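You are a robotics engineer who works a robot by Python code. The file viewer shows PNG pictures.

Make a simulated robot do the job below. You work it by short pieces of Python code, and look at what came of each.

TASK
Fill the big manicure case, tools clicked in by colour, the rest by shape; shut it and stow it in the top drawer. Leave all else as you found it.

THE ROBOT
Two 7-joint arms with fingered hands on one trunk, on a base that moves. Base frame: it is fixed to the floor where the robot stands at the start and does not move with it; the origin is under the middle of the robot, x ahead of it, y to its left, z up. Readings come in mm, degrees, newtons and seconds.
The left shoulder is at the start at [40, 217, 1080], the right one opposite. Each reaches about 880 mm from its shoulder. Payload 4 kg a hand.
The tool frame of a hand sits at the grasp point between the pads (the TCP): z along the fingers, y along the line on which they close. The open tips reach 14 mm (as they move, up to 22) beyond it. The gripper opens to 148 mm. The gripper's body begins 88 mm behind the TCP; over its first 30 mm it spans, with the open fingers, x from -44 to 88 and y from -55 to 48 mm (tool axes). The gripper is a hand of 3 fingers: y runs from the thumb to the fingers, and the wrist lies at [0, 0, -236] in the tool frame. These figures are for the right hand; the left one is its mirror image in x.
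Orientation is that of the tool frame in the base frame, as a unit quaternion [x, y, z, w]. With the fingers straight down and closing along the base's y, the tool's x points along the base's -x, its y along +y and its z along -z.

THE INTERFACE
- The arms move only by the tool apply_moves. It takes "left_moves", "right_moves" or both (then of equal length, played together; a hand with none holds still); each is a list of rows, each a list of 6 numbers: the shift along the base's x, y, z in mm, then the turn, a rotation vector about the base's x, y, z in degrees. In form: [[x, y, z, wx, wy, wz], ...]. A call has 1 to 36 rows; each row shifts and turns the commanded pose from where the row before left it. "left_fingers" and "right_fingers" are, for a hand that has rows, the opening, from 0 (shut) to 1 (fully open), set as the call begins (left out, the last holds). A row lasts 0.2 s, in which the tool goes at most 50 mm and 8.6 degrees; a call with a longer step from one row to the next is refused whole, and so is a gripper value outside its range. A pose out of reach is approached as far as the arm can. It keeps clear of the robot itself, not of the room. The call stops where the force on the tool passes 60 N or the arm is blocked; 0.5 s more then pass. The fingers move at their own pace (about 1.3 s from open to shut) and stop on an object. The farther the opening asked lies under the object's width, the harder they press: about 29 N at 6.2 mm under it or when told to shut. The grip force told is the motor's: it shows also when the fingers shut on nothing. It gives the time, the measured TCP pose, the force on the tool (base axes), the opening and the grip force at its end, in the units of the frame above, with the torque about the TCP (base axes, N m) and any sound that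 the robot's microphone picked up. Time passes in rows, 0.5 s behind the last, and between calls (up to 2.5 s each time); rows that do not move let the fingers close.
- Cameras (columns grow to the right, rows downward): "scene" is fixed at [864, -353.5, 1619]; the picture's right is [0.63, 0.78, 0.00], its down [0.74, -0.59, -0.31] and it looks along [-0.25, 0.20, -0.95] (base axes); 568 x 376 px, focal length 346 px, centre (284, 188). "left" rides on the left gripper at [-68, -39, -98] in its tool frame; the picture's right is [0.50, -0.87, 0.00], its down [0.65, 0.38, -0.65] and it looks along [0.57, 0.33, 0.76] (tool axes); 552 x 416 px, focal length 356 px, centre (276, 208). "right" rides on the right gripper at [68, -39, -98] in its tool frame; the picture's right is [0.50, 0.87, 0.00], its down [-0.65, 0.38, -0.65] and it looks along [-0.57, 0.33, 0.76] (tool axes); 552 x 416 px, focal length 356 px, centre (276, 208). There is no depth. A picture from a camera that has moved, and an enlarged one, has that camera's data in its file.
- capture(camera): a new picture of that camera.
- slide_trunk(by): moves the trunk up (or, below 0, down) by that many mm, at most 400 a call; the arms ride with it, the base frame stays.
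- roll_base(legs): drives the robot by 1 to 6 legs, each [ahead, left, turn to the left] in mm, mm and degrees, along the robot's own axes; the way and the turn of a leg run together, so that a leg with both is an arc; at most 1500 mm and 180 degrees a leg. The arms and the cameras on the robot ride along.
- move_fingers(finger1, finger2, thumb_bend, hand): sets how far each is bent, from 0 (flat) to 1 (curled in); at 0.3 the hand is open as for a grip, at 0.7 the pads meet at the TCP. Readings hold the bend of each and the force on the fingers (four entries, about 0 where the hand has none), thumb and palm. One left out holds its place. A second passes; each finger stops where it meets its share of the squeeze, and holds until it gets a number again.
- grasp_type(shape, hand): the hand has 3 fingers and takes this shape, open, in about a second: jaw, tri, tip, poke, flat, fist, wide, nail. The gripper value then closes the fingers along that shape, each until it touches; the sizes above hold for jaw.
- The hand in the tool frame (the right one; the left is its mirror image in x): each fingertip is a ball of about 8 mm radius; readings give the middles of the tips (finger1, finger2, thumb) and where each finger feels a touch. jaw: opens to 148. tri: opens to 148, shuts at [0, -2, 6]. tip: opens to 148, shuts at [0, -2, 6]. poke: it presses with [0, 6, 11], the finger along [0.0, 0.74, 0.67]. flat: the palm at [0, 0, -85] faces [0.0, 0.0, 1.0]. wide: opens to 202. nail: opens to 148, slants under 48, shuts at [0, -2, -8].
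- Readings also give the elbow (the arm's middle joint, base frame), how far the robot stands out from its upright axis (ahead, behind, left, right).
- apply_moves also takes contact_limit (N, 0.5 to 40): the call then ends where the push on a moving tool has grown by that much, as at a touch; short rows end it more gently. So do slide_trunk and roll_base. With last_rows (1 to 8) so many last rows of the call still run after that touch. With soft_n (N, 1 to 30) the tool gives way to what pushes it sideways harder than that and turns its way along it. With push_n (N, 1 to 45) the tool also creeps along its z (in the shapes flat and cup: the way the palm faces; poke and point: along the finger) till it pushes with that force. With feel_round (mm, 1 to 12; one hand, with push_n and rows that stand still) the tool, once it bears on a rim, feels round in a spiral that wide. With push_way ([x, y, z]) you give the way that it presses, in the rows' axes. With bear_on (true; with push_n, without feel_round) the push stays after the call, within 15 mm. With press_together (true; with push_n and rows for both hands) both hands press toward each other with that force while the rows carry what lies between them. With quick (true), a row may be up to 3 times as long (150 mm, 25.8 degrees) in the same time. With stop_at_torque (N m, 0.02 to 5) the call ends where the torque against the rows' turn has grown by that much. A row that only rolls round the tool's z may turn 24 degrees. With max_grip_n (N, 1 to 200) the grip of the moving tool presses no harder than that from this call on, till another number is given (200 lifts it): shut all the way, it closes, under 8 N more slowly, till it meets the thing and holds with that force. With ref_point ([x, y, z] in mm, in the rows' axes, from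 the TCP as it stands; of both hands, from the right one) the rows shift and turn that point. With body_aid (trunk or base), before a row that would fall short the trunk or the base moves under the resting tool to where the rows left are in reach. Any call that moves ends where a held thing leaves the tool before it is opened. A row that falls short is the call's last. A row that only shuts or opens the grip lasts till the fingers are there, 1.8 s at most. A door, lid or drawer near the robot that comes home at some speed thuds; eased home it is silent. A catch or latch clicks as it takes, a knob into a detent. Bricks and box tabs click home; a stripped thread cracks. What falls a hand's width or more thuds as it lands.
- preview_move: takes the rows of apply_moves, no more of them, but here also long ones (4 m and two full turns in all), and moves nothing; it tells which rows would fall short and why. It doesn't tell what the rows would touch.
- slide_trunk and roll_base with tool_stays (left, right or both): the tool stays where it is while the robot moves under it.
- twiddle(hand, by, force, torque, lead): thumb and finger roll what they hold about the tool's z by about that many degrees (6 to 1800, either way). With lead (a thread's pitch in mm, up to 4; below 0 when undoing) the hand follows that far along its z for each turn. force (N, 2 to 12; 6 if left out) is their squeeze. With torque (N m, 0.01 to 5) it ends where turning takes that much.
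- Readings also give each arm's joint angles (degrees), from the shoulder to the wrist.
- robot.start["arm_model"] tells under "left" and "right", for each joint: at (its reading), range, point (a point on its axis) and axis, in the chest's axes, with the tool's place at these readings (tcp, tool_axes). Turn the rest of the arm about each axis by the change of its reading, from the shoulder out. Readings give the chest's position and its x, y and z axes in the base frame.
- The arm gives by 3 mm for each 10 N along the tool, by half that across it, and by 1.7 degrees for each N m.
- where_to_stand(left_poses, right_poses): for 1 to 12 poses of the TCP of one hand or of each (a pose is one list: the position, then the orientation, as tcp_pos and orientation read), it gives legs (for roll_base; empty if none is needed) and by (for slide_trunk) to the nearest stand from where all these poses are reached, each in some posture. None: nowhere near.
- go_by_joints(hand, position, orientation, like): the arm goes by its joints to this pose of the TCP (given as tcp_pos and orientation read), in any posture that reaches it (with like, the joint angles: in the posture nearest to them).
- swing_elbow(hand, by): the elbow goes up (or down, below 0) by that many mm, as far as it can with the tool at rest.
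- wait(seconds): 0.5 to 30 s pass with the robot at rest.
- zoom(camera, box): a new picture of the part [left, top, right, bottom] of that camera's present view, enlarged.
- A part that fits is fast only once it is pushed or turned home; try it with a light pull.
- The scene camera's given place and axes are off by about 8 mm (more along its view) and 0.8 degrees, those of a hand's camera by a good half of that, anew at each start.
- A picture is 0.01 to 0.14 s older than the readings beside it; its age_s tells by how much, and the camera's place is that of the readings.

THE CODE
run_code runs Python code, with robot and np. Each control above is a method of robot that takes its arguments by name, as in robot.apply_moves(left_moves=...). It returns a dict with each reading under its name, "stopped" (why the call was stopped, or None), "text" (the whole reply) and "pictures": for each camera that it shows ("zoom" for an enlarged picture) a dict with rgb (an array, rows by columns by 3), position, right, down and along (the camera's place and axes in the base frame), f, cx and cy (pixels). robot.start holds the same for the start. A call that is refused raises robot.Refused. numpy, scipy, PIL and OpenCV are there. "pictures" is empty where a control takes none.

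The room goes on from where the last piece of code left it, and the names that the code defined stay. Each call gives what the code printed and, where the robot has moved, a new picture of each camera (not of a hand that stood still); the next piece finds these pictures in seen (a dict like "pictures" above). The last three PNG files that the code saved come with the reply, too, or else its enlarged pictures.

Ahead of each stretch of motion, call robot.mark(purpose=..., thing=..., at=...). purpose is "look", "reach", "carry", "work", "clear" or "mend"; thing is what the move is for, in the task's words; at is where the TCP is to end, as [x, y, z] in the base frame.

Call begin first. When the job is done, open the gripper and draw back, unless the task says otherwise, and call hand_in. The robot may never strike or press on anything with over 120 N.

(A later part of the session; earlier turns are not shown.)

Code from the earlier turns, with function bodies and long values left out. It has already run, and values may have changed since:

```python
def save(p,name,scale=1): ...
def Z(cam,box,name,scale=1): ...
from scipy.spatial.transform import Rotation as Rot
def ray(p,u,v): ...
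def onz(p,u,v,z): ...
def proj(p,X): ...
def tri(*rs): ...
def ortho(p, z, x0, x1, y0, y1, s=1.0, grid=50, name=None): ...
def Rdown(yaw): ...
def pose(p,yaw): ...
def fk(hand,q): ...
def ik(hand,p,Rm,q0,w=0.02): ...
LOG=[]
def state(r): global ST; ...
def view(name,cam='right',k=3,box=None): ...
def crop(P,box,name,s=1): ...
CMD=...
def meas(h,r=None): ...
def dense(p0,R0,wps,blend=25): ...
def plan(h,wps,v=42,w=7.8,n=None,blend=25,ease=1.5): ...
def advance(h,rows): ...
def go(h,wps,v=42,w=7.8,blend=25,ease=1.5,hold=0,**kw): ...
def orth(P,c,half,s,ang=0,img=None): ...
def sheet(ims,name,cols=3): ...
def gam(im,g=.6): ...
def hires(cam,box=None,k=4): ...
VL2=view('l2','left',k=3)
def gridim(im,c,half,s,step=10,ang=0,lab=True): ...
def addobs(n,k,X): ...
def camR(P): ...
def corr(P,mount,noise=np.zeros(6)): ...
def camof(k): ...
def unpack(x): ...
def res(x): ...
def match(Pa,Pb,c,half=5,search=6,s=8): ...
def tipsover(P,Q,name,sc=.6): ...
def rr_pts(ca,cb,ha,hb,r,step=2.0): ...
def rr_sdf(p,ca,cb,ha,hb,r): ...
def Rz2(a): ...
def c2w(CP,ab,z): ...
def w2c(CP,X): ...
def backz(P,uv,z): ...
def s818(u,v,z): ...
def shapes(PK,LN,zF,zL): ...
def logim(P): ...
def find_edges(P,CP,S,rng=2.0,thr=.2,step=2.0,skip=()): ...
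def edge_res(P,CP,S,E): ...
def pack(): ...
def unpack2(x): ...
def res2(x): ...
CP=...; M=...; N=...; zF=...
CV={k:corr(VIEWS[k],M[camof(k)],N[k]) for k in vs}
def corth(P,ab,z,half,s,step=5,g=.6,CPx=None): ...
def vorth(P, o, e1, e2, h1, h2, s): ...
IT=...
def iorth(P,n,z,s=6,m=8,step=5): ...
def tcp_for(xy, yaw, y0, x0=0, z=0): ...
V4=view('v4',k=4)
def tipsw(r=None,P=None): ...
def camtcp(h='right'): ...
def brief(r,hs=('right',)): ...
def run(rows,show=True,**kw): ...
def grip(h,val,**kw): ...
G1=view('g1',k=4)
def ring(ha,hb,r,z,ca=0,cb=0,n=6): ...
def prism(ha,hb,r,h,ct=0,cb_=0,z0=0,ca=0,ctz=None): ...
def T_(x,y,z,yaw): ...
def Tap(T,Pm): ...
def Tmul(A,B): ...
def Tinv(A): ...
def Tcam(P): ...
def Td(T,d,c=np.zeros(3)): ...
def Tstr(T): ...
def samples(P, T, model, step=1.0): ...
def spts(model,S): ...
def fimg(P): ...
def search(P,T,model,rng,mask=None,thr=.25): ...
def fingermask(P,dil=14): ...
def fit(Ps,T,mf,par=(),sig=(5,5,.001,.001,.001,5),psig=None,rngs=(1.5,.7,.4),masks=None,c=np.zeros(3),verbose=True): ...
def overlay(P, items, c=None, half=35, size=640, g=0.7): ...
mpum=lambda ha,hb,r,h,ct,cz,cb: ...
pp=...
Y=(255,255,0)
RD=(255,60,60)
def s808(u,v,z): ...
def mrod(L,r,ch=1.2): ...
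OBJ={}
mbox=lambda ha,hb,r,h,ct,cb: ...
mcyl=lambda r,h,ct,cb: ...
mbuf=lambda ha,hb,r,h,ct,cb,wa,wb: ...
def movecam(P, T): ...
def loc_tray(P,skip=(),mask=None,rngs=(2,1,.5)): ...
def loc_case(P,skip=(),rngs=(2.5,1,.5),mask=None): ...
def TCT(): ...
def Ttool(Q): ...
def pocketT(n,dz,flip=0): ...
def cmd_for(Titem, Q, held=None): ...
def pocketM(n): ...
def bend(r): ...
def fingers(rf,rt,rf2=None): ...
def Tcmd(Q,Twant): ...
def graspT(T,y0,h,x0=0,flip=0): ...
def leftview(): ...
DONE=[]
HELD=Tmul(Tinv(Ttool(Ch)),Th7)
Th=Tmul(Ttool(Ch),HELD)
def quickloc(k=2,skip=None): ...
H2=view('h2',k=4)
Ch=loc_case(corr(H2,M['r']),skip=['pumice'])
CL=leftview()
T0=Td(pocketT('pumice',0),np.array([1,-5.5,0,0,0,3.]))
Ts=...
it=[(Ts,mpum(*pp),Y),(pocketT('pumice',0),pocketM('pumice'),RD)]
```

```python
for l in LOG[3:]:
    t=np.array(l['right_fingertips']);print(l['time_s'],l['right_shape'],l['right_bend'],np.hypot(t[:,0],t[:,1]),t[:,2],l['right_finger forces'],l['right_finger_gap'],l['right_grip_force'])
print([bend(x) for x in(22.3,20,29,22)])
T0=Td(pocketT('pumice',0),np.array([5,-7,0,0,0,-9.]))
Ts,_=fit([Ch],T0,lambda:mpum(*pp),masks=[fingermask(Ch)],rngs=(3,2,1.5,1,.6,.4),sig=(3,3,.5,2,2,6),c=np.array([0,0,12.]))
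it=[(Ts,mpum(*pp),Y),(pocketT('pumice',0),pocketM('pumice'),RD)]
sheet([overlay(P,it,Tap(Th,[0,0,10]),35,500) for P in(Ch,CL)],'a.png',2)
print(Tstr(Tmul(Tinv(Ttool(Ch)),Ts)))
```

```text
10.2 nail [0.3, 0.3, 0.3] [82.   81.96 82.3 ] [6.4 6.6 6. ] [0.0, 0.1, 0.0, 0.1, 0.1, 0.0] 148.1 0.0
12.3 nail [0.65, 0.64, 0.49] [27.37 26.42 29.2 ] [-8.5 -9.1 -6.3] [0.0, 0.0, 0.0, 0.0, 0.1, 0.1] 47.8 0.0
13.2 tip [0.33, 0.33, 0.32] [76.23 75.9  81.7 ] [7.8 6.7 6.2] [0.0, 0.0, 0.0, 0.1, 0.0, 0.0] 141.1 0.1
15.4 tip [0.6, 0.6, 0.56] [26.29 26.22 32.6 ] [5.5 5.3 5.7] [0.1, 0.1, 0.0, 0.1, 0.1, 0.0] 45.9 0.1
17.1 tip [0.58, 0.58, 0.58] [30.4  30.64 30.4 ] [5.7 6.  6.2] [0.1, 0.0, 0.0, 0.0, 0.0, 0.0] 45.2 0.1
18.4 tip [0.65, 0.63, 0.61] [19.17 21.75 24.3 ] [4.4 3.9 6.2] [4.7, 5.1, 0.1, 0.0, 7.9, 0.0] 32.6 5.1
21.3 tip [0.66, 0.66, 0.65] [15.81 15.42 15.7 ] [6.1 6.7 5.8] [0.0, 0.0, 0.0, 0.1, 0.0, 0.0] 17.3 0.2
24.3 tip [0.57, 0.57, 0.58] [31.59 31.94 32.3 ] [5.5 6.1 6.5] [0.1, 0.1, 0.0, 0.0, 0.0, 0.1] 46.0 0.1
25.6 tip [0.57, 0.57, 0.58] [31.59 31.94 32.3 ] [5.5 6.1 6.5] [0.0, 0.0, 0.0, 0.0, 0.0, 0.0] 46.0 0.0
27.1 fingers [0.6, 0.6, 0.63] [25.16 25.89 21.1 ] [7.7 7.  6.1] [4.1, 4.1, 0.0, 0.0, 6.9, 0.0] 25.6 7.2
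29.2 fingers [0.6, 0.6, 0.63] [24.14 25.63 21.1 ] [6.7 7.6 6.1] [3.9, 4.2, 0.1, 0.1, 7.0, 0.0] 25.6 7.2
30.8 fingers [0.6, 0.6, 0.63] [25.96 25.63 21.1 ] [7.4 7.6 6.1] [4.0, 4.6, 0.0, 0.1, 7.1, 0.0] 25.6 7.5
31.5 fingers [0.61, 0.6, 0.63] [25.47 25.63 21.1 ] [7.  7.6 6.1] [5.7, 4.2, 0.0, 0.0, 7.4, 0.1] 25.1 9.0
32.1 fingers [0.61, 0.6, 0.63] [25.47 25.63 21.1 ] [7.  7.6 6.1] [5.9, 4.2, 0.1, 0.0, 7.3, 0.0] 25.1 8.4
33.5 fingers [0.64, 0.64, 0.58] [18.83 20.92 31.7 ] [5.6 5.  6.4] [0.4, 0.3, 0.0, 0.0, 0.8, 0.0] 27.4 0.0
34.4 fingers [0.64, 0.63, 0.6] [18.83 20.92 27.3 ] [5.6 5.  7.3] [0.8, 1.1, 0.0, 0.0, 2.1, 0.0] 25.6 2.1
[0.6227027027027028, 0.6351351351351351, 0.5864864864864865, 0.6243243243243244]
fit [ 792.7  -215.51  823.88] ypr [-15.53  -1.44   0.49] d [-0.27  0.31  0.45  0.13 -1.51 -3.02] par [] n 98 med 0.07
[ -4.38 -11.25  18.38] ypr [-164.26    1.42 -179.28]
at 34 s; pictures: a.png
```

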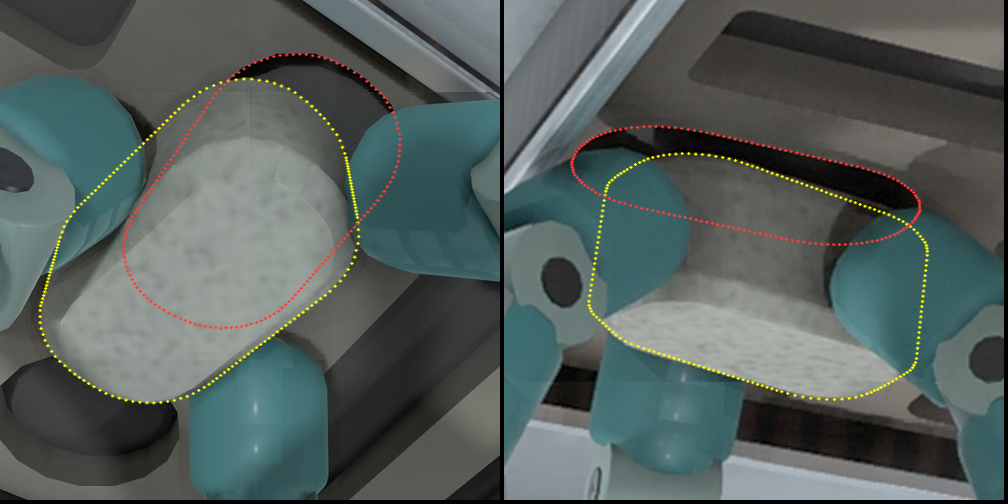

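```python
r=fingers(29,35)
pg,Rg=Tcmd(Ch,graspT(Ts,-8.5,12.5,x0=1.5));print(pg-CMD['right'][0])
r=go('right',[(pg,Rg)],v=5,w=6,max_grip_n=5)
r=fingers(17,21);print(r['right_bend'])
H2=view('h2',k=4);Ch=loc_case(corr(H2,M['r']),skip=['pumice']);CL=leftview()
Ts,_=fit([Ch],Ts,lambda:mpum(*pp),masks=[fingermask(Ch)],rngs=(3,2,1.5,1,.6,.4),sig=(3,3,.5,2,2,6),c=np.array([0,0,12.]))
it=[(Ts,mpum(*pp),Y),(pocketT('pumice',0),pocketM('pumice'),RD)]
sheet([overlay(P,it,Tap(Th,[0,0,10]),35,500) for P in(Ch,CL)],'a.png',2)
HELD=Tmul(Tinv(Ttool(Ch)),Ts);print(Tstr(HELD))
```

```text
right t 35.9 tcp [ 788.5  -203.76  843.23] err [0.61 0.24 1.11] rot [-0.17  0.21 -0.38] F [0.75, -0.11, 0.84] gap 41.3 grip 2.3 stopped None
   tips [[24.4, 14.7, 6.5], [-26.0, 15.1, 6.4], [0.8, -35.8, 6.0]] ff [3.1, 0.1, 0.1, 0.0, 0.1, 0.0]
  >> right_touch: [[29.8, 12.1, 12.0], -, -]
[ 8.12 -3.52  0.16]
right t 37.3 tcp [ 796.1  -206.72  842.91] err [0.09 0.8  0.63] rot [-0.36  0.05 -0.04] F [-0.1, -1.3, -0.2] gap 43.3 grip 0.0 stopped None
   tips [[27.1, 16.8, 6.0], [-26.0, 15.1, 6.4], [0.8, -35.8, 6.0]] ff [0.0, 0.0, 0.0, 0.0, 0.1, 0.0]
right t 38.8 tcp [ 796.92 -206.83  843.48] err [0.9  0.69 1.2 ] rot [-0.36  0.   -0.13] F [-0.07, 0.36, 0.18] gap 28.3 grip 1.7 stopped None
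   tips [[22.2, 13.4, 8.2], [-21.3, 11.2, 7.2], [0.3, -25.3, 6.3]] ff [1.5, 0.8, 0.0, 0.1, 1.3, 0.0]
  >> right_touch: [[19.8, 7.2, 10.6], [-16.8, 5.5, 4.6], [-1.2, -18.0, 8.8]]
[0.6, 0.61, 0.62]
loc case [ 0.71 -1.61 -1.25] [-0.05  0.04 -0.19] n 864 med 0.05
loc case [ 0.17 -3.15 -0.47] [-0.   -0.07 -0.27] n 995 med 0.05
fit [ 792.98 -215.42  824.21] ypr [-12.57  -3.22  -2.49] d [ 0.05  0.77  0.31 -3.32 -1.01  2.83] par [] n 96 med 0.08
[ 2.63 -8.23 18.08] ypr [177.4    2.98 177.59]
at 39 s; pictures: scene, right, a.png
```

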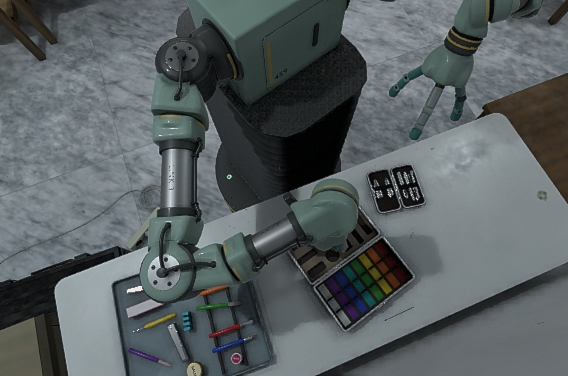

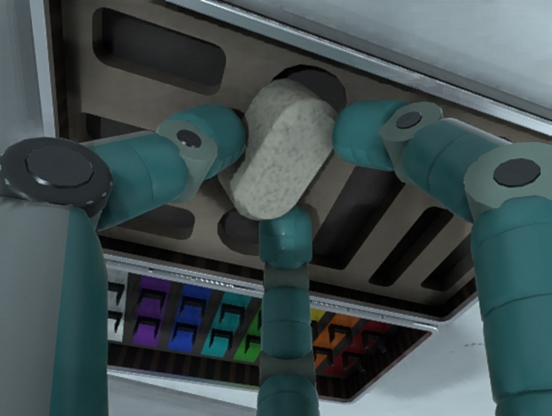

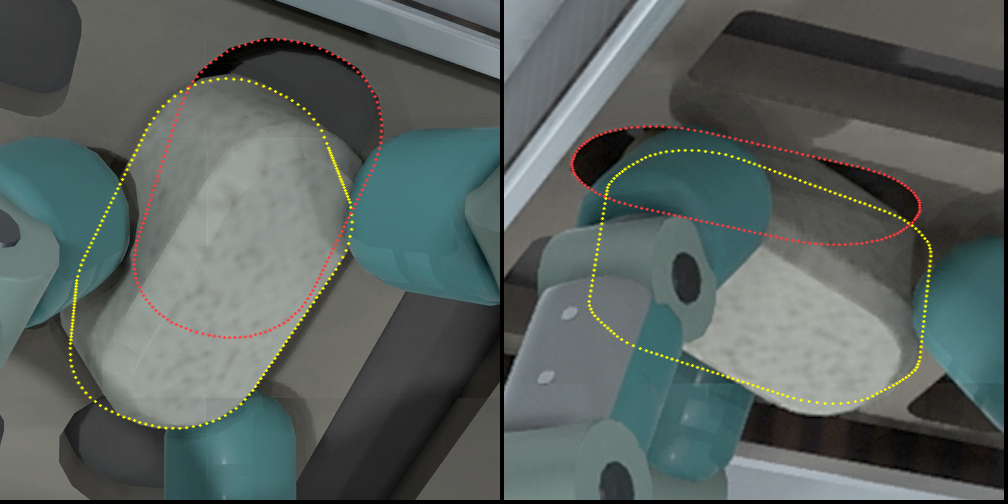

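```python
mpum2=lambda:mpum(*pp)+[('loop',ring(pp[0]-pp[4],pp[1]-pp[4],pp[2]-pp[4],pp[3]))]
T0=Td(Ts,np.array([-1.5,1.5,-2,-12,-8,0.]),np.array([0,0,10.]))
Ts2,_=fit([Ch,CL],T0,mpum2,masks=[fingermask(Ch),fingermask(CL,6)],rngs=(3,2,1.5,1,.6,.4),sig=(3,3,3,10,10,6),c=np.array([0,0,12.]))
it=[(Ts2,mpum2(),Y),(pocketT('pumice',0),pocketM('pumice'),RD)]
sheet([overlay(P,it,Tap(Th,[0,0,10]),35,600) for P in(Ch,CL)],'a.png',2)
print(Tstr(Tmul(Tinv(pocketT('pumice',0)),Ts2)))
```

```text
fit [ 793.97 -216.49  823.59] ypr [-17.52 -15.48  -8.08] d [ 0.79 -1.08  0.95  3.84 -2.99 -5.29] par [] n 256 med 0.09
[ 6.77 -7.24  0.17] ypr [-14.02 -15.48  -8.08]
at 39 s; pictures: a.png
```

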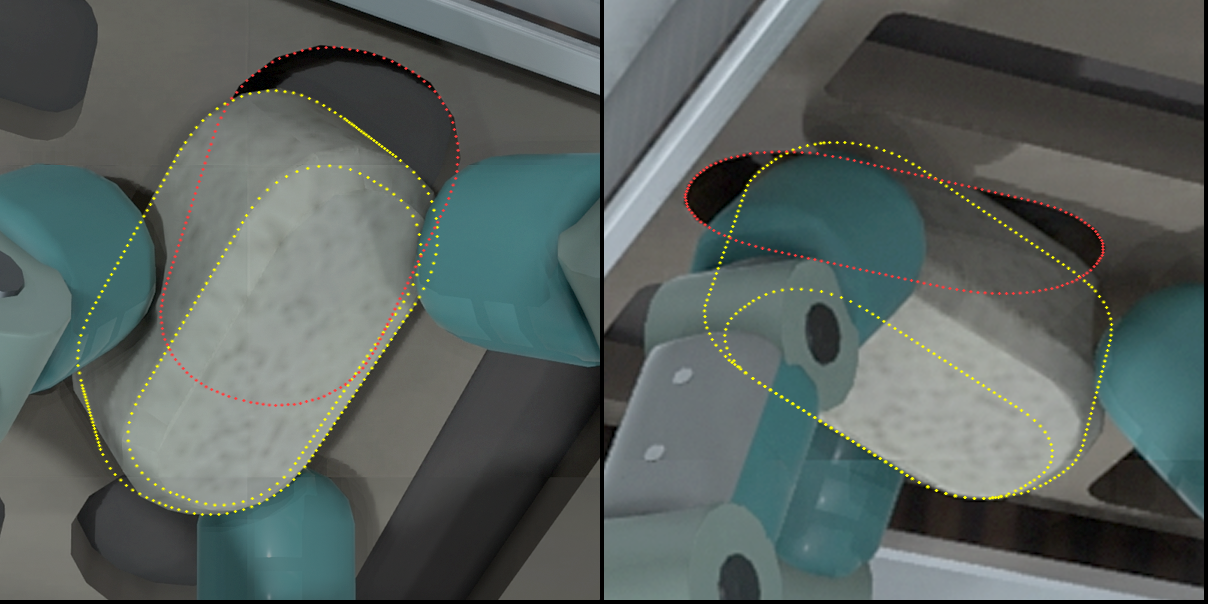

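```python
T0=Td(Ts2,np.r_[0,0,0,Ts2[1].apply([-12,2,0])],np.array([0,0,14.]))
Ts3,_=fit([Ch,CL],T0,mpum2,masks=[fingermask(Ch),fingermask(CL,6)],rngs=(2,1.5,1,.6,.4),sig=(3,3,3,10,10,6),c=np.array([0,0,12.]))
it=[(Ts3,mpum2(),Y),(pocketT('pumice',0),pocketM('pumice'),RD)]
sheet([overlay(P,it,Tap(Th,[0,0,10]),35,600) for P in(Ch,CL)],'a.png',2)
print(Tstr(Tmul(Tinv(pocketT('pumice',0)),Ts3)))
```

```text
fit [ 793.7  -218.09  824.04] ypr [-17.05 -14.45 -22.72] d [ 1.18  1.44 -0.36 -2.83 -0.05  0.3 ] par [] n 313 med 0.11
[ 6.6  -8.86  0.61] ypr [-13.55 -14.45 -22.72]
at 39 s; pictures: a.png
```

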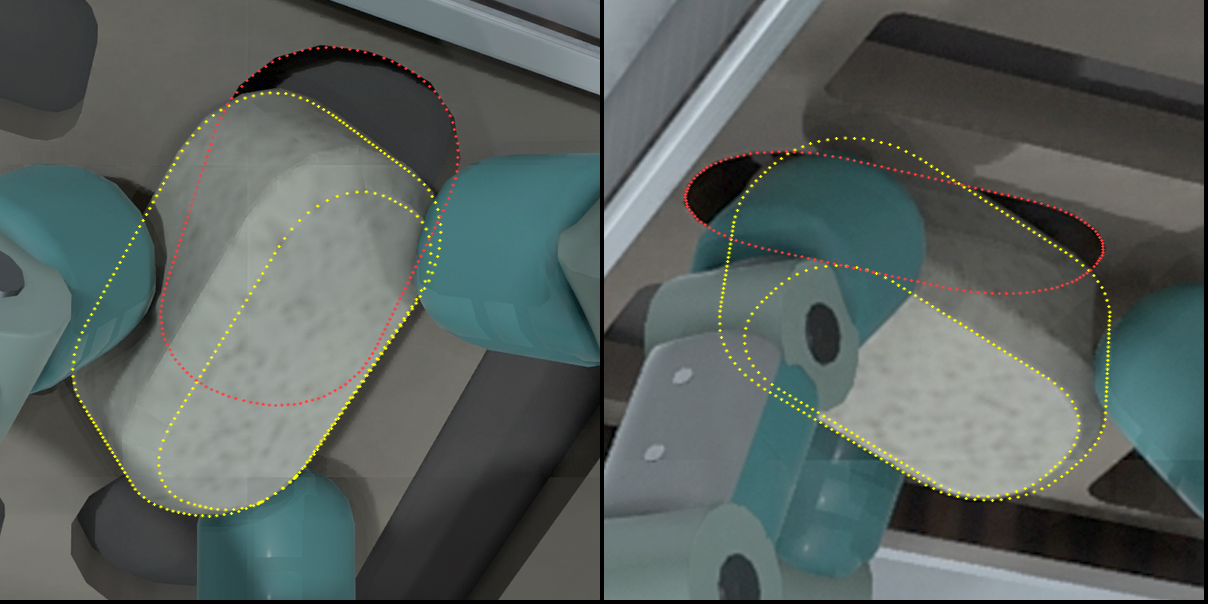

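```python
HELD=Tmul(Tinv(Ttool(Ch)),Ts3)
def rel(n,a,b,z,yaw=0,pitch=0,roll=0,flip=0):
    return Tmul(pocketT(n,0,flip),(np.array([a,b,z],float),Rot.from_euler('ZYX',[yaw,pitch,roll],degrees=True)))
def tipsC(Titem,held=None,tips=None):
    Tt=Tmul(Titem,Tinv(HELD if held is None else held));W=Tap(Tt,np.array(ST['right_fingertips'] if tips is None else tips));return np.c_[w2c(CP,W),W[:,2]]
print(Tap(Tinv(HELD),np.array(ST['right_fingertips'])))
for a in[(0,0,-2,0,-4,-12),(0,0,-1.5,0,-3,-8),(0,0,-2.5,0,-6,-14)]:
    print(a,tipsC(rel('pumice',*a)).tolist(),Tap(rel('pumice',*a),ring(22,12.2,10.5,0))[:,2].max()-zF,Tap(rel('pumice',*a),ring(22,12.2,10.5,0))[:,2].min()-zF)
```

```text
[[-18.61  15.71  22.91]
 [ 23.85  18.75  13.65]
 [  4.31 -17.84   4.74]]
(0, 0, -2, 0, -4, -12) [[-102.29328490108055, 0.6908956955669873, 839.2210609964206], [-59.25707130331419, 1.736296957956446, 832.52169868587], [-78.67312691567446, -35.9006782808273, 830.0529177452206]] 1.4479082269043602 -5.44790822690436
(0, 0, -1.5, 0, -3, -8) [[-102.05069363619425, -0.6934378374257423, 841.4213413713777], [-59.1430059089045, 1.0250151298156553, 834.0682975596787], [-78.46192782789512, -36.44296223862817, 829.319621132955]] 0.889951644099483 -3.889951644099483
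(0, 0, -2.5, 0, -6, -14) [[-102.82763458598743, 1.3466892575342166, 837.30546456513], [-59.580636207185506, 2.0534486612969767, 832.0817089842197], [-79.03607478521876, -35.59928075802233, 830.2438088204732]] 1.8476752792007574 -6.847675279200757
at 39 s; pictures: none, as the robot has not moved
```

```python
Tt=rel('pumice',0,0,-1.2,0,-6,-15)
pt,Rt=cmd_for(Tt,Ch);print(pt-CMD['right'][0])
robot.mark(purpose='carry',thing='pumice stone',at=pt.tolist())
r=go('right',[(pt,Rt)],v=3,w=3.5,ease=1,contact_limit=5)
H2=view('h2',k=4);Ch=loc_case(corr(H2,M['r']),skip=['pumice']);CL=leftview()
Ts4,_=fit([Ch,CL],Tmul(Ttool(Ch),HELD),mpum2,masks=[fingermask(Ch),fingermask(CL,6)],rngs=(2,1.5,1,.6,.4),sig=(3,3,3,10,10,6),c=np.array([0,0,12.]))
it=[(Ts4,mpum2(),Y),(pocketT('pumice',0),pocketM('pumice'),RD)]
sheet([overlay(P,it,Tap(Th,[0,0,10]),35,500) for P in(Ch,CL)],'a.png',2)
print(Tstr(Tmul(Tinv(pocketT('pumice',0)),Ts4)))
```

```text
[-6.11  7.29 -0.86]
right t 40.7 tcp [ 790.23 -200.82  842.04] err [ 0.32 -0.58  0.62] rot [-0.39 -0.01 -0.1 ] F [1.4, -1.0, -0.1] gap 26.5 grip 2.8 stopped None
   tips [[22.5, 11.7, 7.8], [-20.2, 12.9, 8.3], [-0.4, -23.4, 6.9]] ff [1.1, 1.8, 0.0, 0.1, 3.3, 0.0]
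  >> right_touch: [[18.9, 7.7, 11.1], [-16.7, 7.3, 6.2], [-0.7, -17.8, 9.4]]
loc case [ 1.06 -1.8  -0.51] [-0.    0.05 -0.53] n 787 med 0.05
loc case [-1.27 -4.55 -0.49] [ 0.   -0.07 -0.52] n 968 med 0.05
fit [ 787.58 -209.45  821.65] ypr [ -1.51  -8.7  -15.54] d [-0.11  0.86 -0.83 -0.53 -2.73  1.58] par [] n 280 med 0.09
[-0.03 -0.61 -1.77] ypr [  1.99  -8.7  -15.54]
at 41 s; pictures: scene, right, a.png
```

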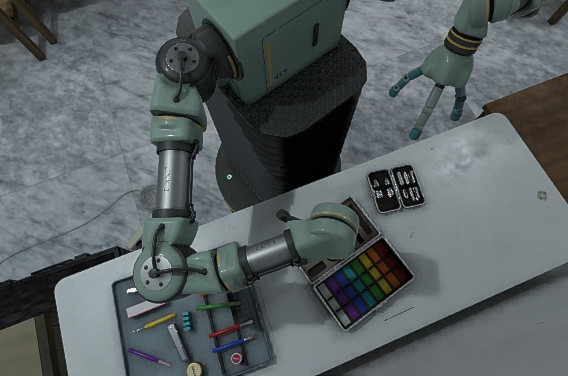

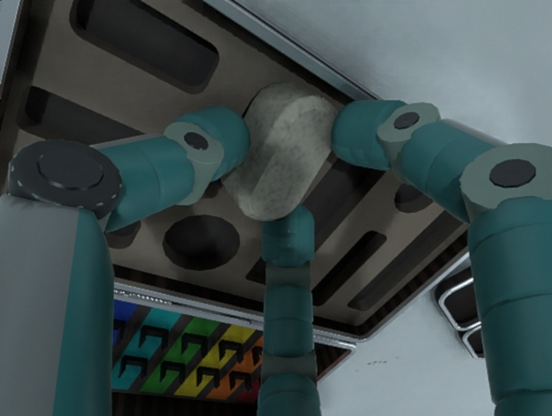

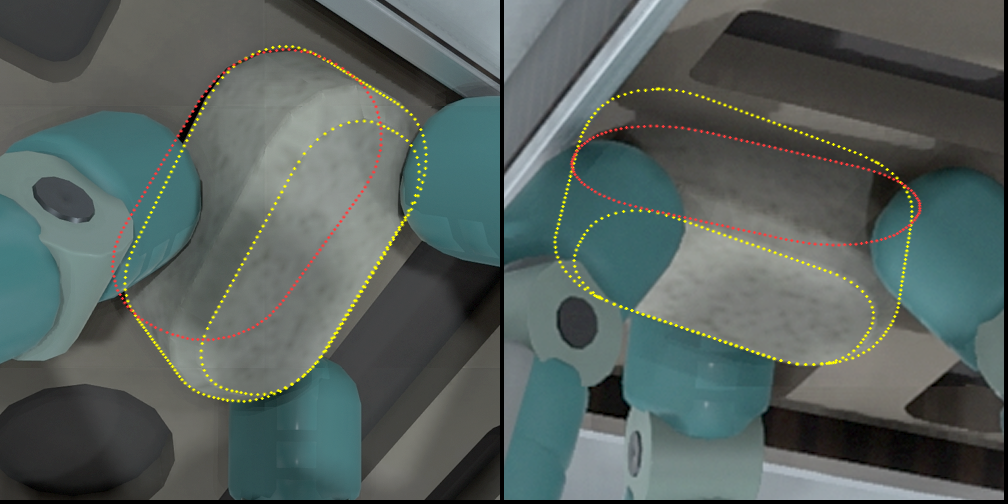

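```python
robot.mark(purpose='clear',thing='pumice stone',at=(CMD['right'][0]+[0,0,20]).tolist())
r=fingers(27,30,29)
r=go('right',[(CMD['right'][0]+[0,0,20],Rdown(0))],v=8,w=6)
H2=view('h2',k=4);Ch=loc_case(corr(H2,M['r']),skip=['pumice']);CL=leftview()
Ts4,_=fit([Ch,CL],pocketT('pumice',-7.3),mpum2,masks=[fingermask(Ch),fingermask(CL,6)],rngs=(2,1.5,1,.6,.4),sig=(3,3,3,10,10,6),c=np.array([0,0,12.]))
it=[(Ts4,mpum2(),Y),(pocketT('pumice',0),pocketM('pumice'),RD)]
sheet([overlay(P,it,Tap(Th,[0,0,10]),35,500) for P in(Ch,CL)],'a.png',2)
print(Tstr(Tmul(Tinv(pocketT('pumice',0)),Ts4)))
```

```text
right t 42.1 tcp [ 790.2  -200.54  842.06] err [ 0.29 -0.31  0.64] rot [-0.35 -0.   -0.08] F [0.18, -0.41, -0.05] gap 38.3 grip 0.0 stopped None
   tips [[27.2, 15.5, 7.7], [-25.3, 15.4, 5.4], [-0.3, -31.9, 6.0]] ff [0.0, 0.0, 0.0, 0.0, 0.0, 0.0]
right t 43.6 tcp [ 789.77 -200.14  862.75] err [-0.13  0.1   1.33] rot [-0.06 -0.16  0.14] F [0.4, -0.2, 0.0] gap 36.6 grip 0.1 stopped None
   tips [[25.0, 15.2, 6.3], [-26.3, 15.3, 5.8], [-0.3, -31.9, 6.0]] ff [0.0, 0.1, 0.1, 0.1, 0.1, 0.0]
loc case [ 2.16 -2.06 -1.27] [-0.09 -0.03 -0.41] n 939 med 0.05
loc case [-1.35 -4.5  -0.48] [ 0.   -0.07 -0.53] n 1064 med 0.05
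fit [ 787.85 -209.02  815.86] ypr [-3.09 -0.07 -0.51] d [ 0.19 -0.06 -0.26 -0.51 -0.04  0.41] par [] n 394 med 0.08
[ 0.21 -0.16 -7.56] ypr [ 0.41 -0.07 -0.51]
at 44 s; pictures: scene, right, a.png
```

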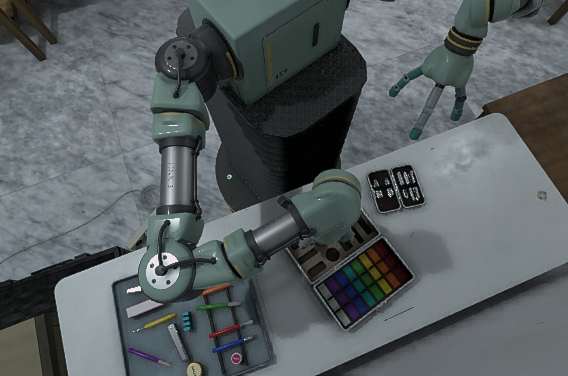

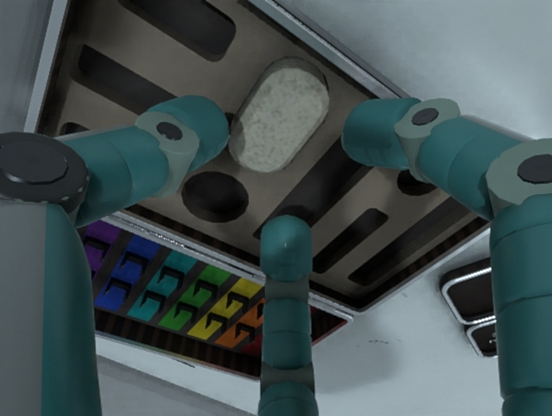

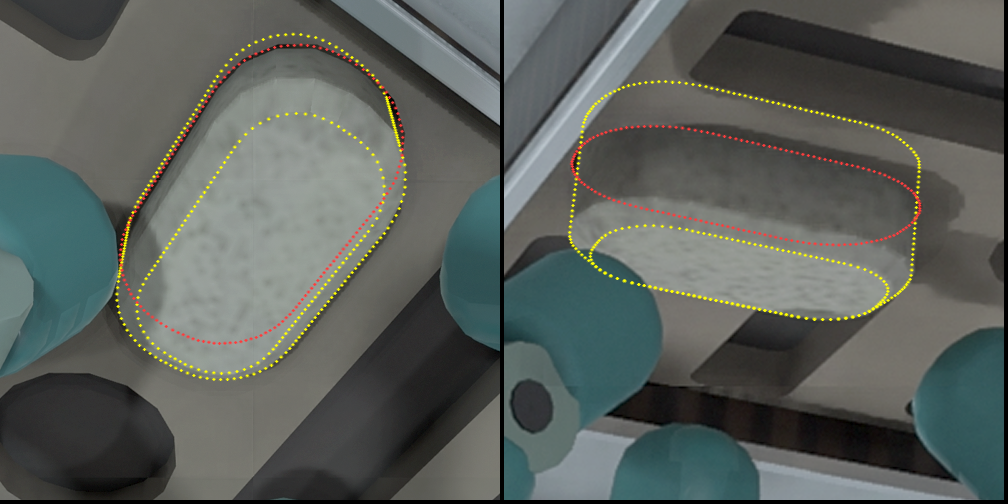

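```python
DONE=['pumice'];OBJ['pumice']['on']=0
M['r'][0]=-3.9
Tc=TCT()
def pin(u,v,k,nrm,off=10.3):
    d=Tc[1].apply([(u/k-276)/356.5,(v/k-208)/356.5,1]);nrm=np.array(nrm);t=(off-Tc[0]@nrm)/(d@nrm);p=Tc[0]+d*t-nrm*off
    return np.array([np.hypot(p[0],p[1]),p[2]])
nT=[1,0,0];nF=[.5,-.866,0]
print('thumb r24.3',pin(455,335,2.4,nT),pin(140,400,2.4,nT,11),' f1 r19.2',pin(953,320,2.4,nF),pin(1228,425,2.4,nF,11))
print('thumb r32.6',pin(392,310,2.4,nT),' f1 r26.3',pin(1007,285,2.4,nF))
print('thumb r15.7',pin(236,158,1,nT),pin(124,180,1,nT,11),' f1 r15.8',pin(359,143,1,nF),pin(460,187,1,nF,11))
print('mf thumb r21.1',pin(202,144,1,nT),' f1 r25.2',pin(410,122,1,nF))
print('open thumb r32',pin(167,130,1,nT),' f1 r31.6',pin(432,111,1,nF))
print('nail thumb r29.2',pin(319,102+200,2.4,nT),' f1 r27.4',pin(1083,91+200,2.4,nF))
Lx=view('lx','left',k=6,box=[170,180,300,300]);save(Lx,'a.png')
```

```text
thumb r24.3 [ 36.04 -16.19] [ 55.73 -43.67]  f1 r19.2 [ 37.5  -14.35] [ 51.36 -43.85]
thumb r32.6 [ 42.79 -16.94]  f1 r26.3 [ 43.86 -12.55]
thumb r15.7 [ 23.02 -14.75] [ 45.09 -40.47]  f1 r15.8 [ 27.7  -10.89] [ 43.17 -41.48]
mf thumb r21.1 [ 32.74 -15.6 ]  f1 r25.2 [ 41.52 -12.05]
open thumb r32 [ 41.93 -16.58]  f1 r31.6 [ 47.29 -11.7 ]
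nail thumb r29.2 [ 49.08 -21.12]  f1 r27.4 [ 49.35 -19.24]
at 44 s; pictures: a.png
```

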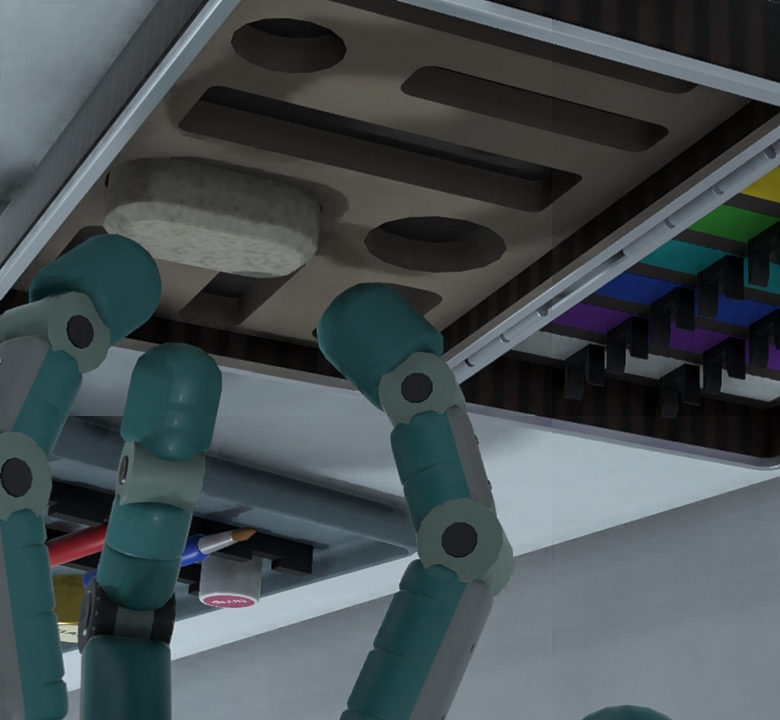

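```python
def worth(P,c,half,s,ang=0,step=10,g=.55): return gridim(gam(orth(P,c,half,s,ang),g),c if ang==0 else [0,0],half,s,step,ang)
sheet([worth(P,[690,-450,828],(70,85),4.2) for P in(CV['s'],CV['v2'])],'a.png',2)
# side faces of the clippers, toe separator, brush and bottle
def side(P,n,sg,hw,hl,s=8):
    x,y,a=IT[n];e=np.array([np.cos(np.radians(a)),np.sin(np.radians(a)),0]);l=np.array([-e[1],e[0],0])
    return gridim(gam(vorth(P,np.array([x,y,830.])+sg*hw*l,e,[0,0,1],hl,16,s),.6),[830,0],(16,hl),s,5)
Cg1=corr(G1,M['r'])
sheet([overlay(Cg1,[(T_(0,0,0,0),[],Y)][:0],np.array([776,-587,828.]),45,600),overlay(CV['v2'],[],np.array([695,-425,828.]),45,600),overlay(corr(VL2,M['l'],N['l2']),[],np.array([680,-480,828.]),110,600)],'b.png',3)
```

```text
at 44 s; pictures: a.png, b.png
```

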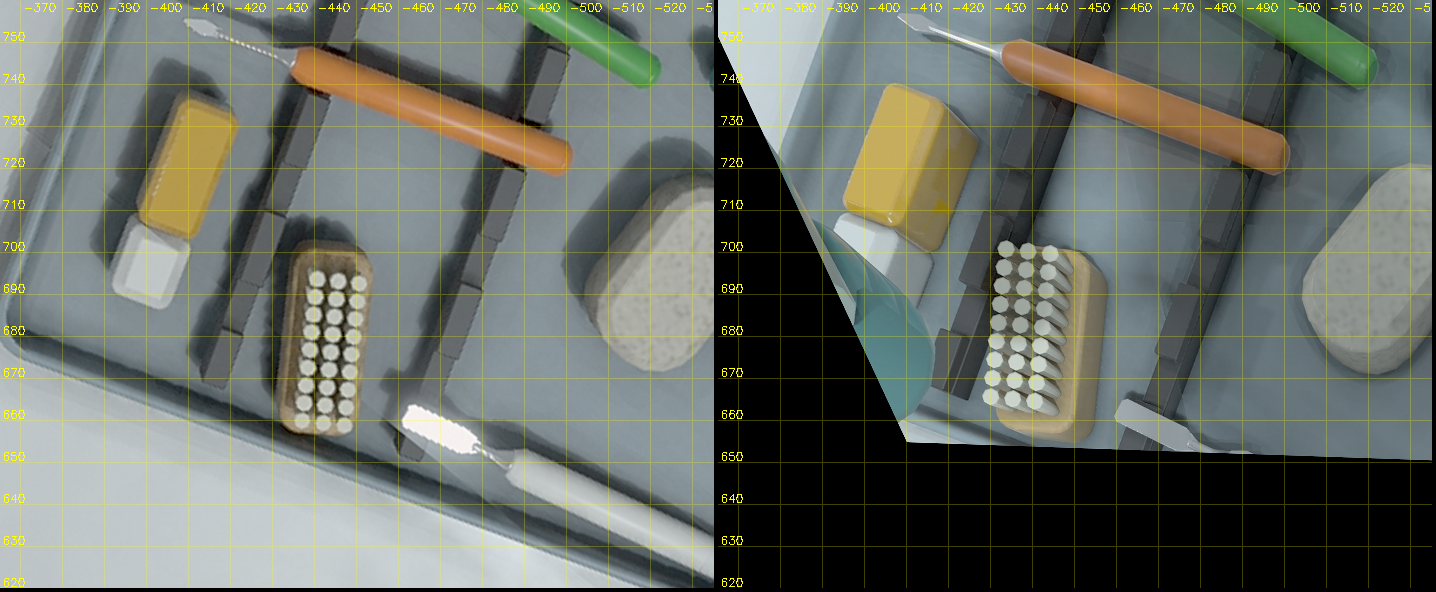

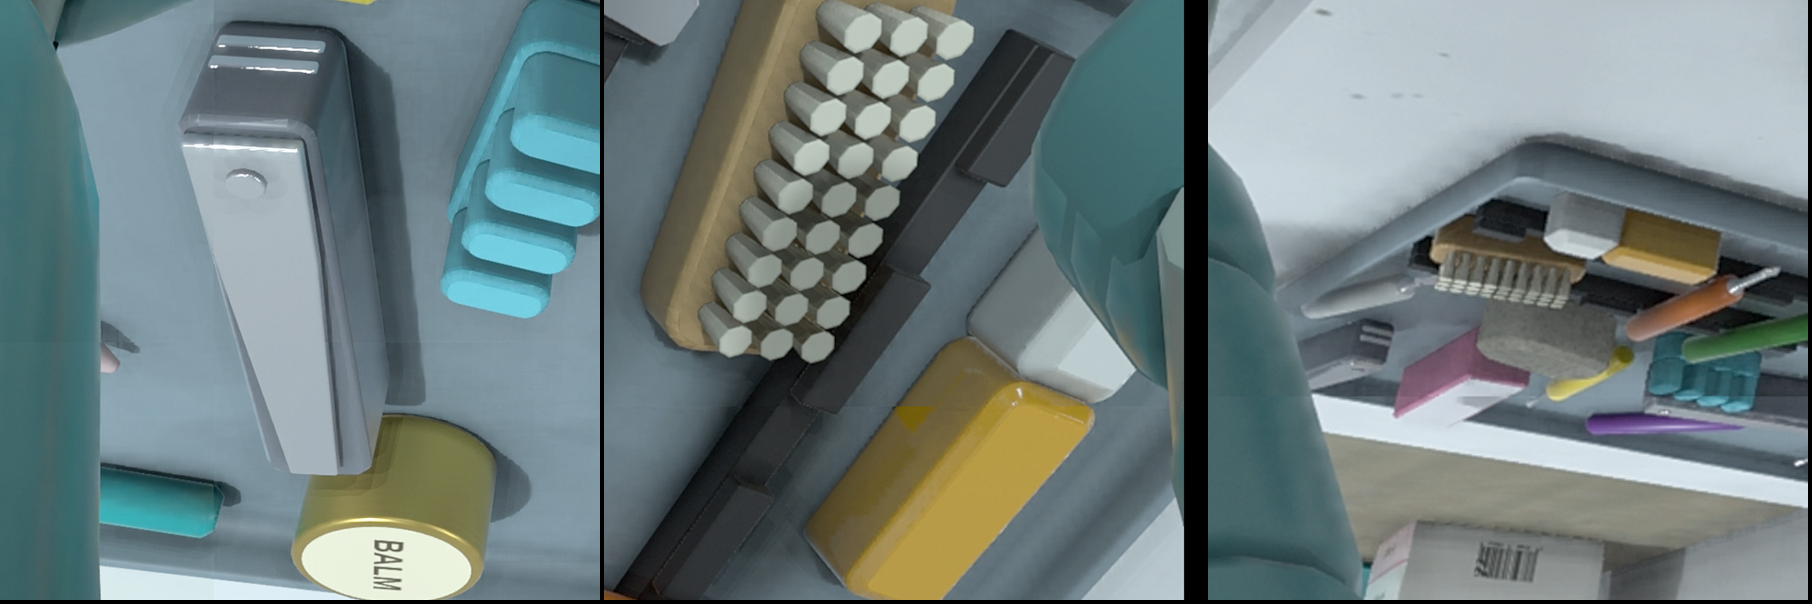

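```python
M['r'][0]=-4.45
CV['v4']=loc_tray(corr(V4,M['r']));CV['g1']=loc_tray(corr(G1,M['r']))
M['r'][0]=-3.9
def mclip(ha,hb,r,h,ct,hl,x0,x1,w0,w1):
    return [('hull',np.vstack([prism(ha,hb,r,h,ct,.5),np.array([[x0,w0,hl],[x0,-w0,hl],[x1,w1,hl],[x1,-w1,hl]])])),('loop',np.array([[x0,w0,hl],[x0,-w0,hl],[x1,-w1,hl],[x1,w1,hl]]))]
def mtoe(ha,hb,h0,h,pa,pb,pit):
    tops=[ring(pa,pb,2.8,h-.5,ca=(k-1.5)*pit,n=3) for k in range(4)]
    return [('hull',prism(ha,hb,4,h0,.6,.4))]+[('loop',t) for t in tops]
def mbrush(ha,hb,r,h0,ct,h,pa,pb):
    return [('hull',prism(ha,hb,r,h0,ct,.6))]+[('loop',ring(2.05,2.05,2.05,h,ca=i*pa,cb=j*pb,n=2)) for i in range(-4,5) for j in(-1,0,1)]
def mbottle(ha,hb,h,xs,ct,hc,wc,cc):
    return [('hull',prism((ha-xs)/2,hb,3,h,ct,.6,ca=(ha+xs)/2)),('hull',prism((ha+xs)/2,wc,3,hc,cc,.6,ca=(xs-ha)/2))]
mks={k:fingermask(CV[k]) for k in('v2','v3','v4','g1')};none=lambda P:np.zeros(P['rgb'].shape[:2],bool)
def fitobj(n,T0,mf,p0,ps,ks,nomask=False,rngs=(1.5,1,.6,.4)):
    print(n,end=' ');T,p=fit([CV[k] for k in ks],T0,mf,p0,sig=(3,3,.001,.001,.001,3),psig=ps,rngs=rngs,masks=[none(CV[k]) if (nomask or k not in mks) else mks[k] for k in ks])
    OBJ[n]=dict(T=T,m=mf(*p),par=p)
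fitobj('bigclip',T_(776,-587,817.8,-9),mclip,(40.8,7.8,3,16.5,1,18.8,-40.3,34.5,6.5,3.5),(.3,.3,.5,2,.3,1,1,1,1,1),('s','v2','v4','g1'))
fitobj('toe',T_(750.9,-550,817.8,-27.5),mtoe,(19.3,7.85,8,20.6,3.4,6.8,10.3),(.3,.3,3,1,.5,.5,.5),('s','v2','v4','g1'),True)
fitobj('brush',T_(679,-442.8,817.9,-6),mbrush,(21.8,9.35,5,11.5,1.3,20.5,4.2,5),(.3,.3,.5,3,.5,1,.3,.3),('s','v2','v3'))
fitobj('bottle',T_(712.5,-406.3,817.9,-20.5),mbottle,(25.4,7.35,15,-7.5,1,15,7.3,2.5),(.3,.3,2,1,.5,2,.3,.5),('s','v2'))
fitobj('smallclip',T_(629,-591.5,817.8,63+180),mclip,(27.8,6.35,3,13,1,15,-27.3,23.5,5.3,2.8),(.3,.3,.5,2,.3,2,1,1,1,1),('s',))
def ov(n,k,h=None): o=OBJ[n];return overlay(CV[k],[(o['T'],o['m'],Y)],Tap(o['T'],[0,0,10]),h or max(o['par'][0]+8,28),400)
sheet([ov('bigclip','s'),ov('bigclip','g1'),ov('toe','s'),ov('toe','g1'),ov('brush','s'),ov('brush','v2'),ov('bottle','s'),ov('bottle','v2'),ov('smallclip','s')],'a.png',4)
```

```text
loc tray [0.69 0.24 1.32] [-0.01  0.03  0.11]
loc tray [ 0.34 -0.69  0.91] [ 0.05  0.03 -0.07]
bigclip fit [ 776.04 -587.93  817.8 ] ypr [-9.91 -0.    0.  ] d [ 0.04 -0.93 -0.    0.   -0.   -0.91] par [ 41.31   7.51   2.87  13.41   1.09  18.8  -40.6   35.06   7.18   3.36] n 1215 med 0.06
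toe fit [ 750.96 -550.25  817.8 ] ypr [-27.47  -0.     0.  ] d [ 0.06 -0.25  0.   -0.   -0.    0.03] par [19.21  7.86  9.   20.56  3.5   6.9  10.25] n 818 med 0.05
brush fit [ 678.82 -442.69  817.9 ] ypr [-5.93 -0.   -0.  ] d [-0.18  0.11  0.   -0.   -0.    0.07] par [21.88  9.53  5.11 12.01  1.29 20.71  4.19  4.97] n 924 med 0.06
bottle fit [ 712.33 -406.5   817.9 ] ypr [-21.04   0.     0.  ] d [-0.17 -0.2   0.    0.    0.   -0.54] par [24.97  7.4  15.49 -6.99  0.97 16.22  7.32  2.42] n 344 med 0.04
smallclip fit [ 629.36 -591.92  817.8 ] ypr [-116.72    0.     -0.  ] d [ 0.36 -0.42 -0.    0.    0.    0.28] par [ 27.97   5.19   2.29  10.56   1.05  11.59 -25.59  23.84   5.75   3.41] n 216 med 0.04
at 44 s; pictures: a.png
```

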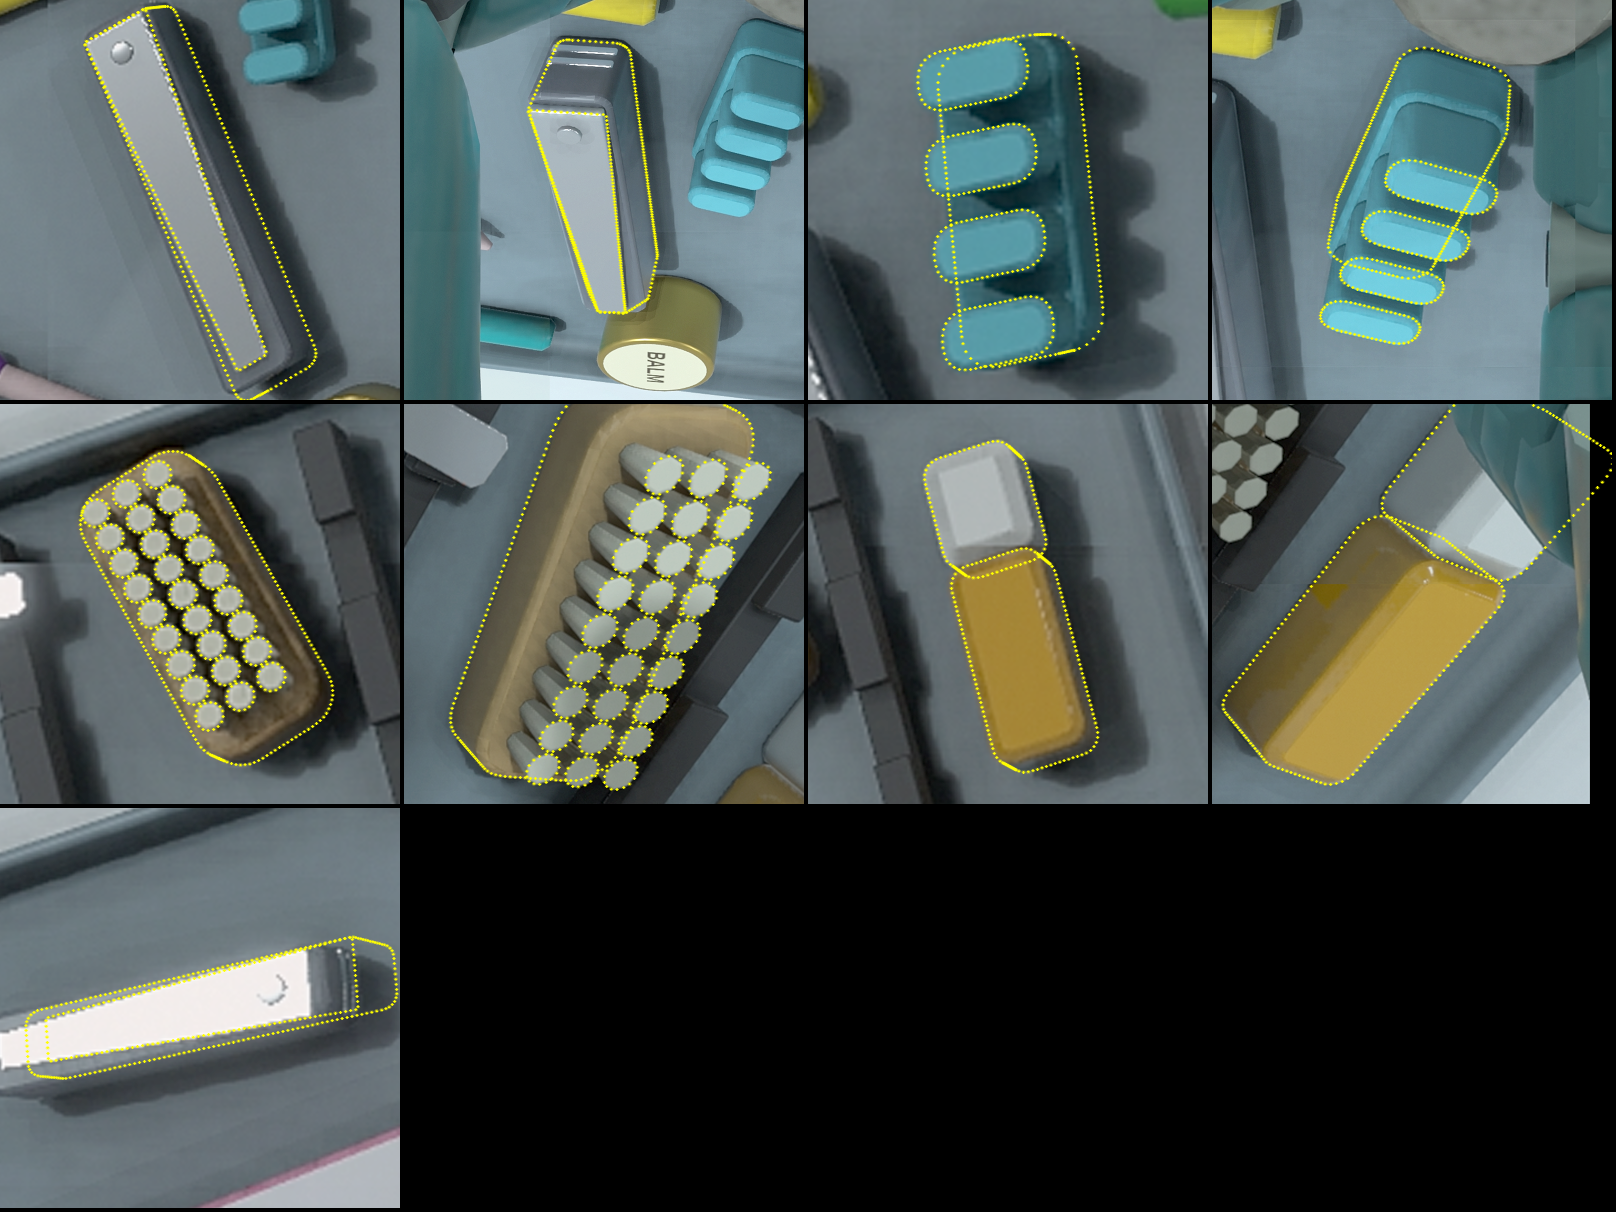

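```python
fitobj('bigclip',OBJ['bigclip']['T'],mclip,(40.8,7.8,3,16.8,1,18.8,-40.6,35,7,3.4),(.1,.1,.3,.4,.2,.3,.5,.5,.5,.5),('s','v2','v4','g1'),rngs=(.8,.5,.4))
T0=OBJ['smallclip']['T'];T0=(Tap(T0,[4,0,0]),T0[1])
fitobj('smallclip',T0,mclip,(27.8,6.35,3,14.5,1,16.5,-27.5,22.5,5.4,2.7),(.05,.05,.2,.7,.1,.7,.5,.5,.5,.5),('s',))
sheet([ov('bigclip','s'),ov('bigclip','g1'),ov('smallclip','s')],'a.png',3)
TR=np.array([760,-540,-20.2,0.])
sheet([worth(P,[760,-540,826.5],(140,165),2.3,-20.2,20) for P in(CV['s'],CV['v2'])],'b.png',2)
```

```text
bigclip fit [ 776.31 -588.21  817.8 ] ypr [-10.02  -0.     0.  ] d [ 0.27 -0.29  0.   -0.    0.   -0.11] par [ 40.64   7.75   3.15  16.     1.15  18.68 -40.86  34.82   7.21   3.67] n 1464 med 0.06
smallclip fit [ 628.15 -596.29  817.8 ] ypr [-116.37   -0.     -0.  ] d [ 0.59 -0.79 -0.    0.    0.    0.35] par [ 27.8    6.25   2.9   12.01   1.05  17.21 -27.53  22.69   5.52   2.98] n 252 med 0.04
at 44 s; pictures: a.png, b.png
```

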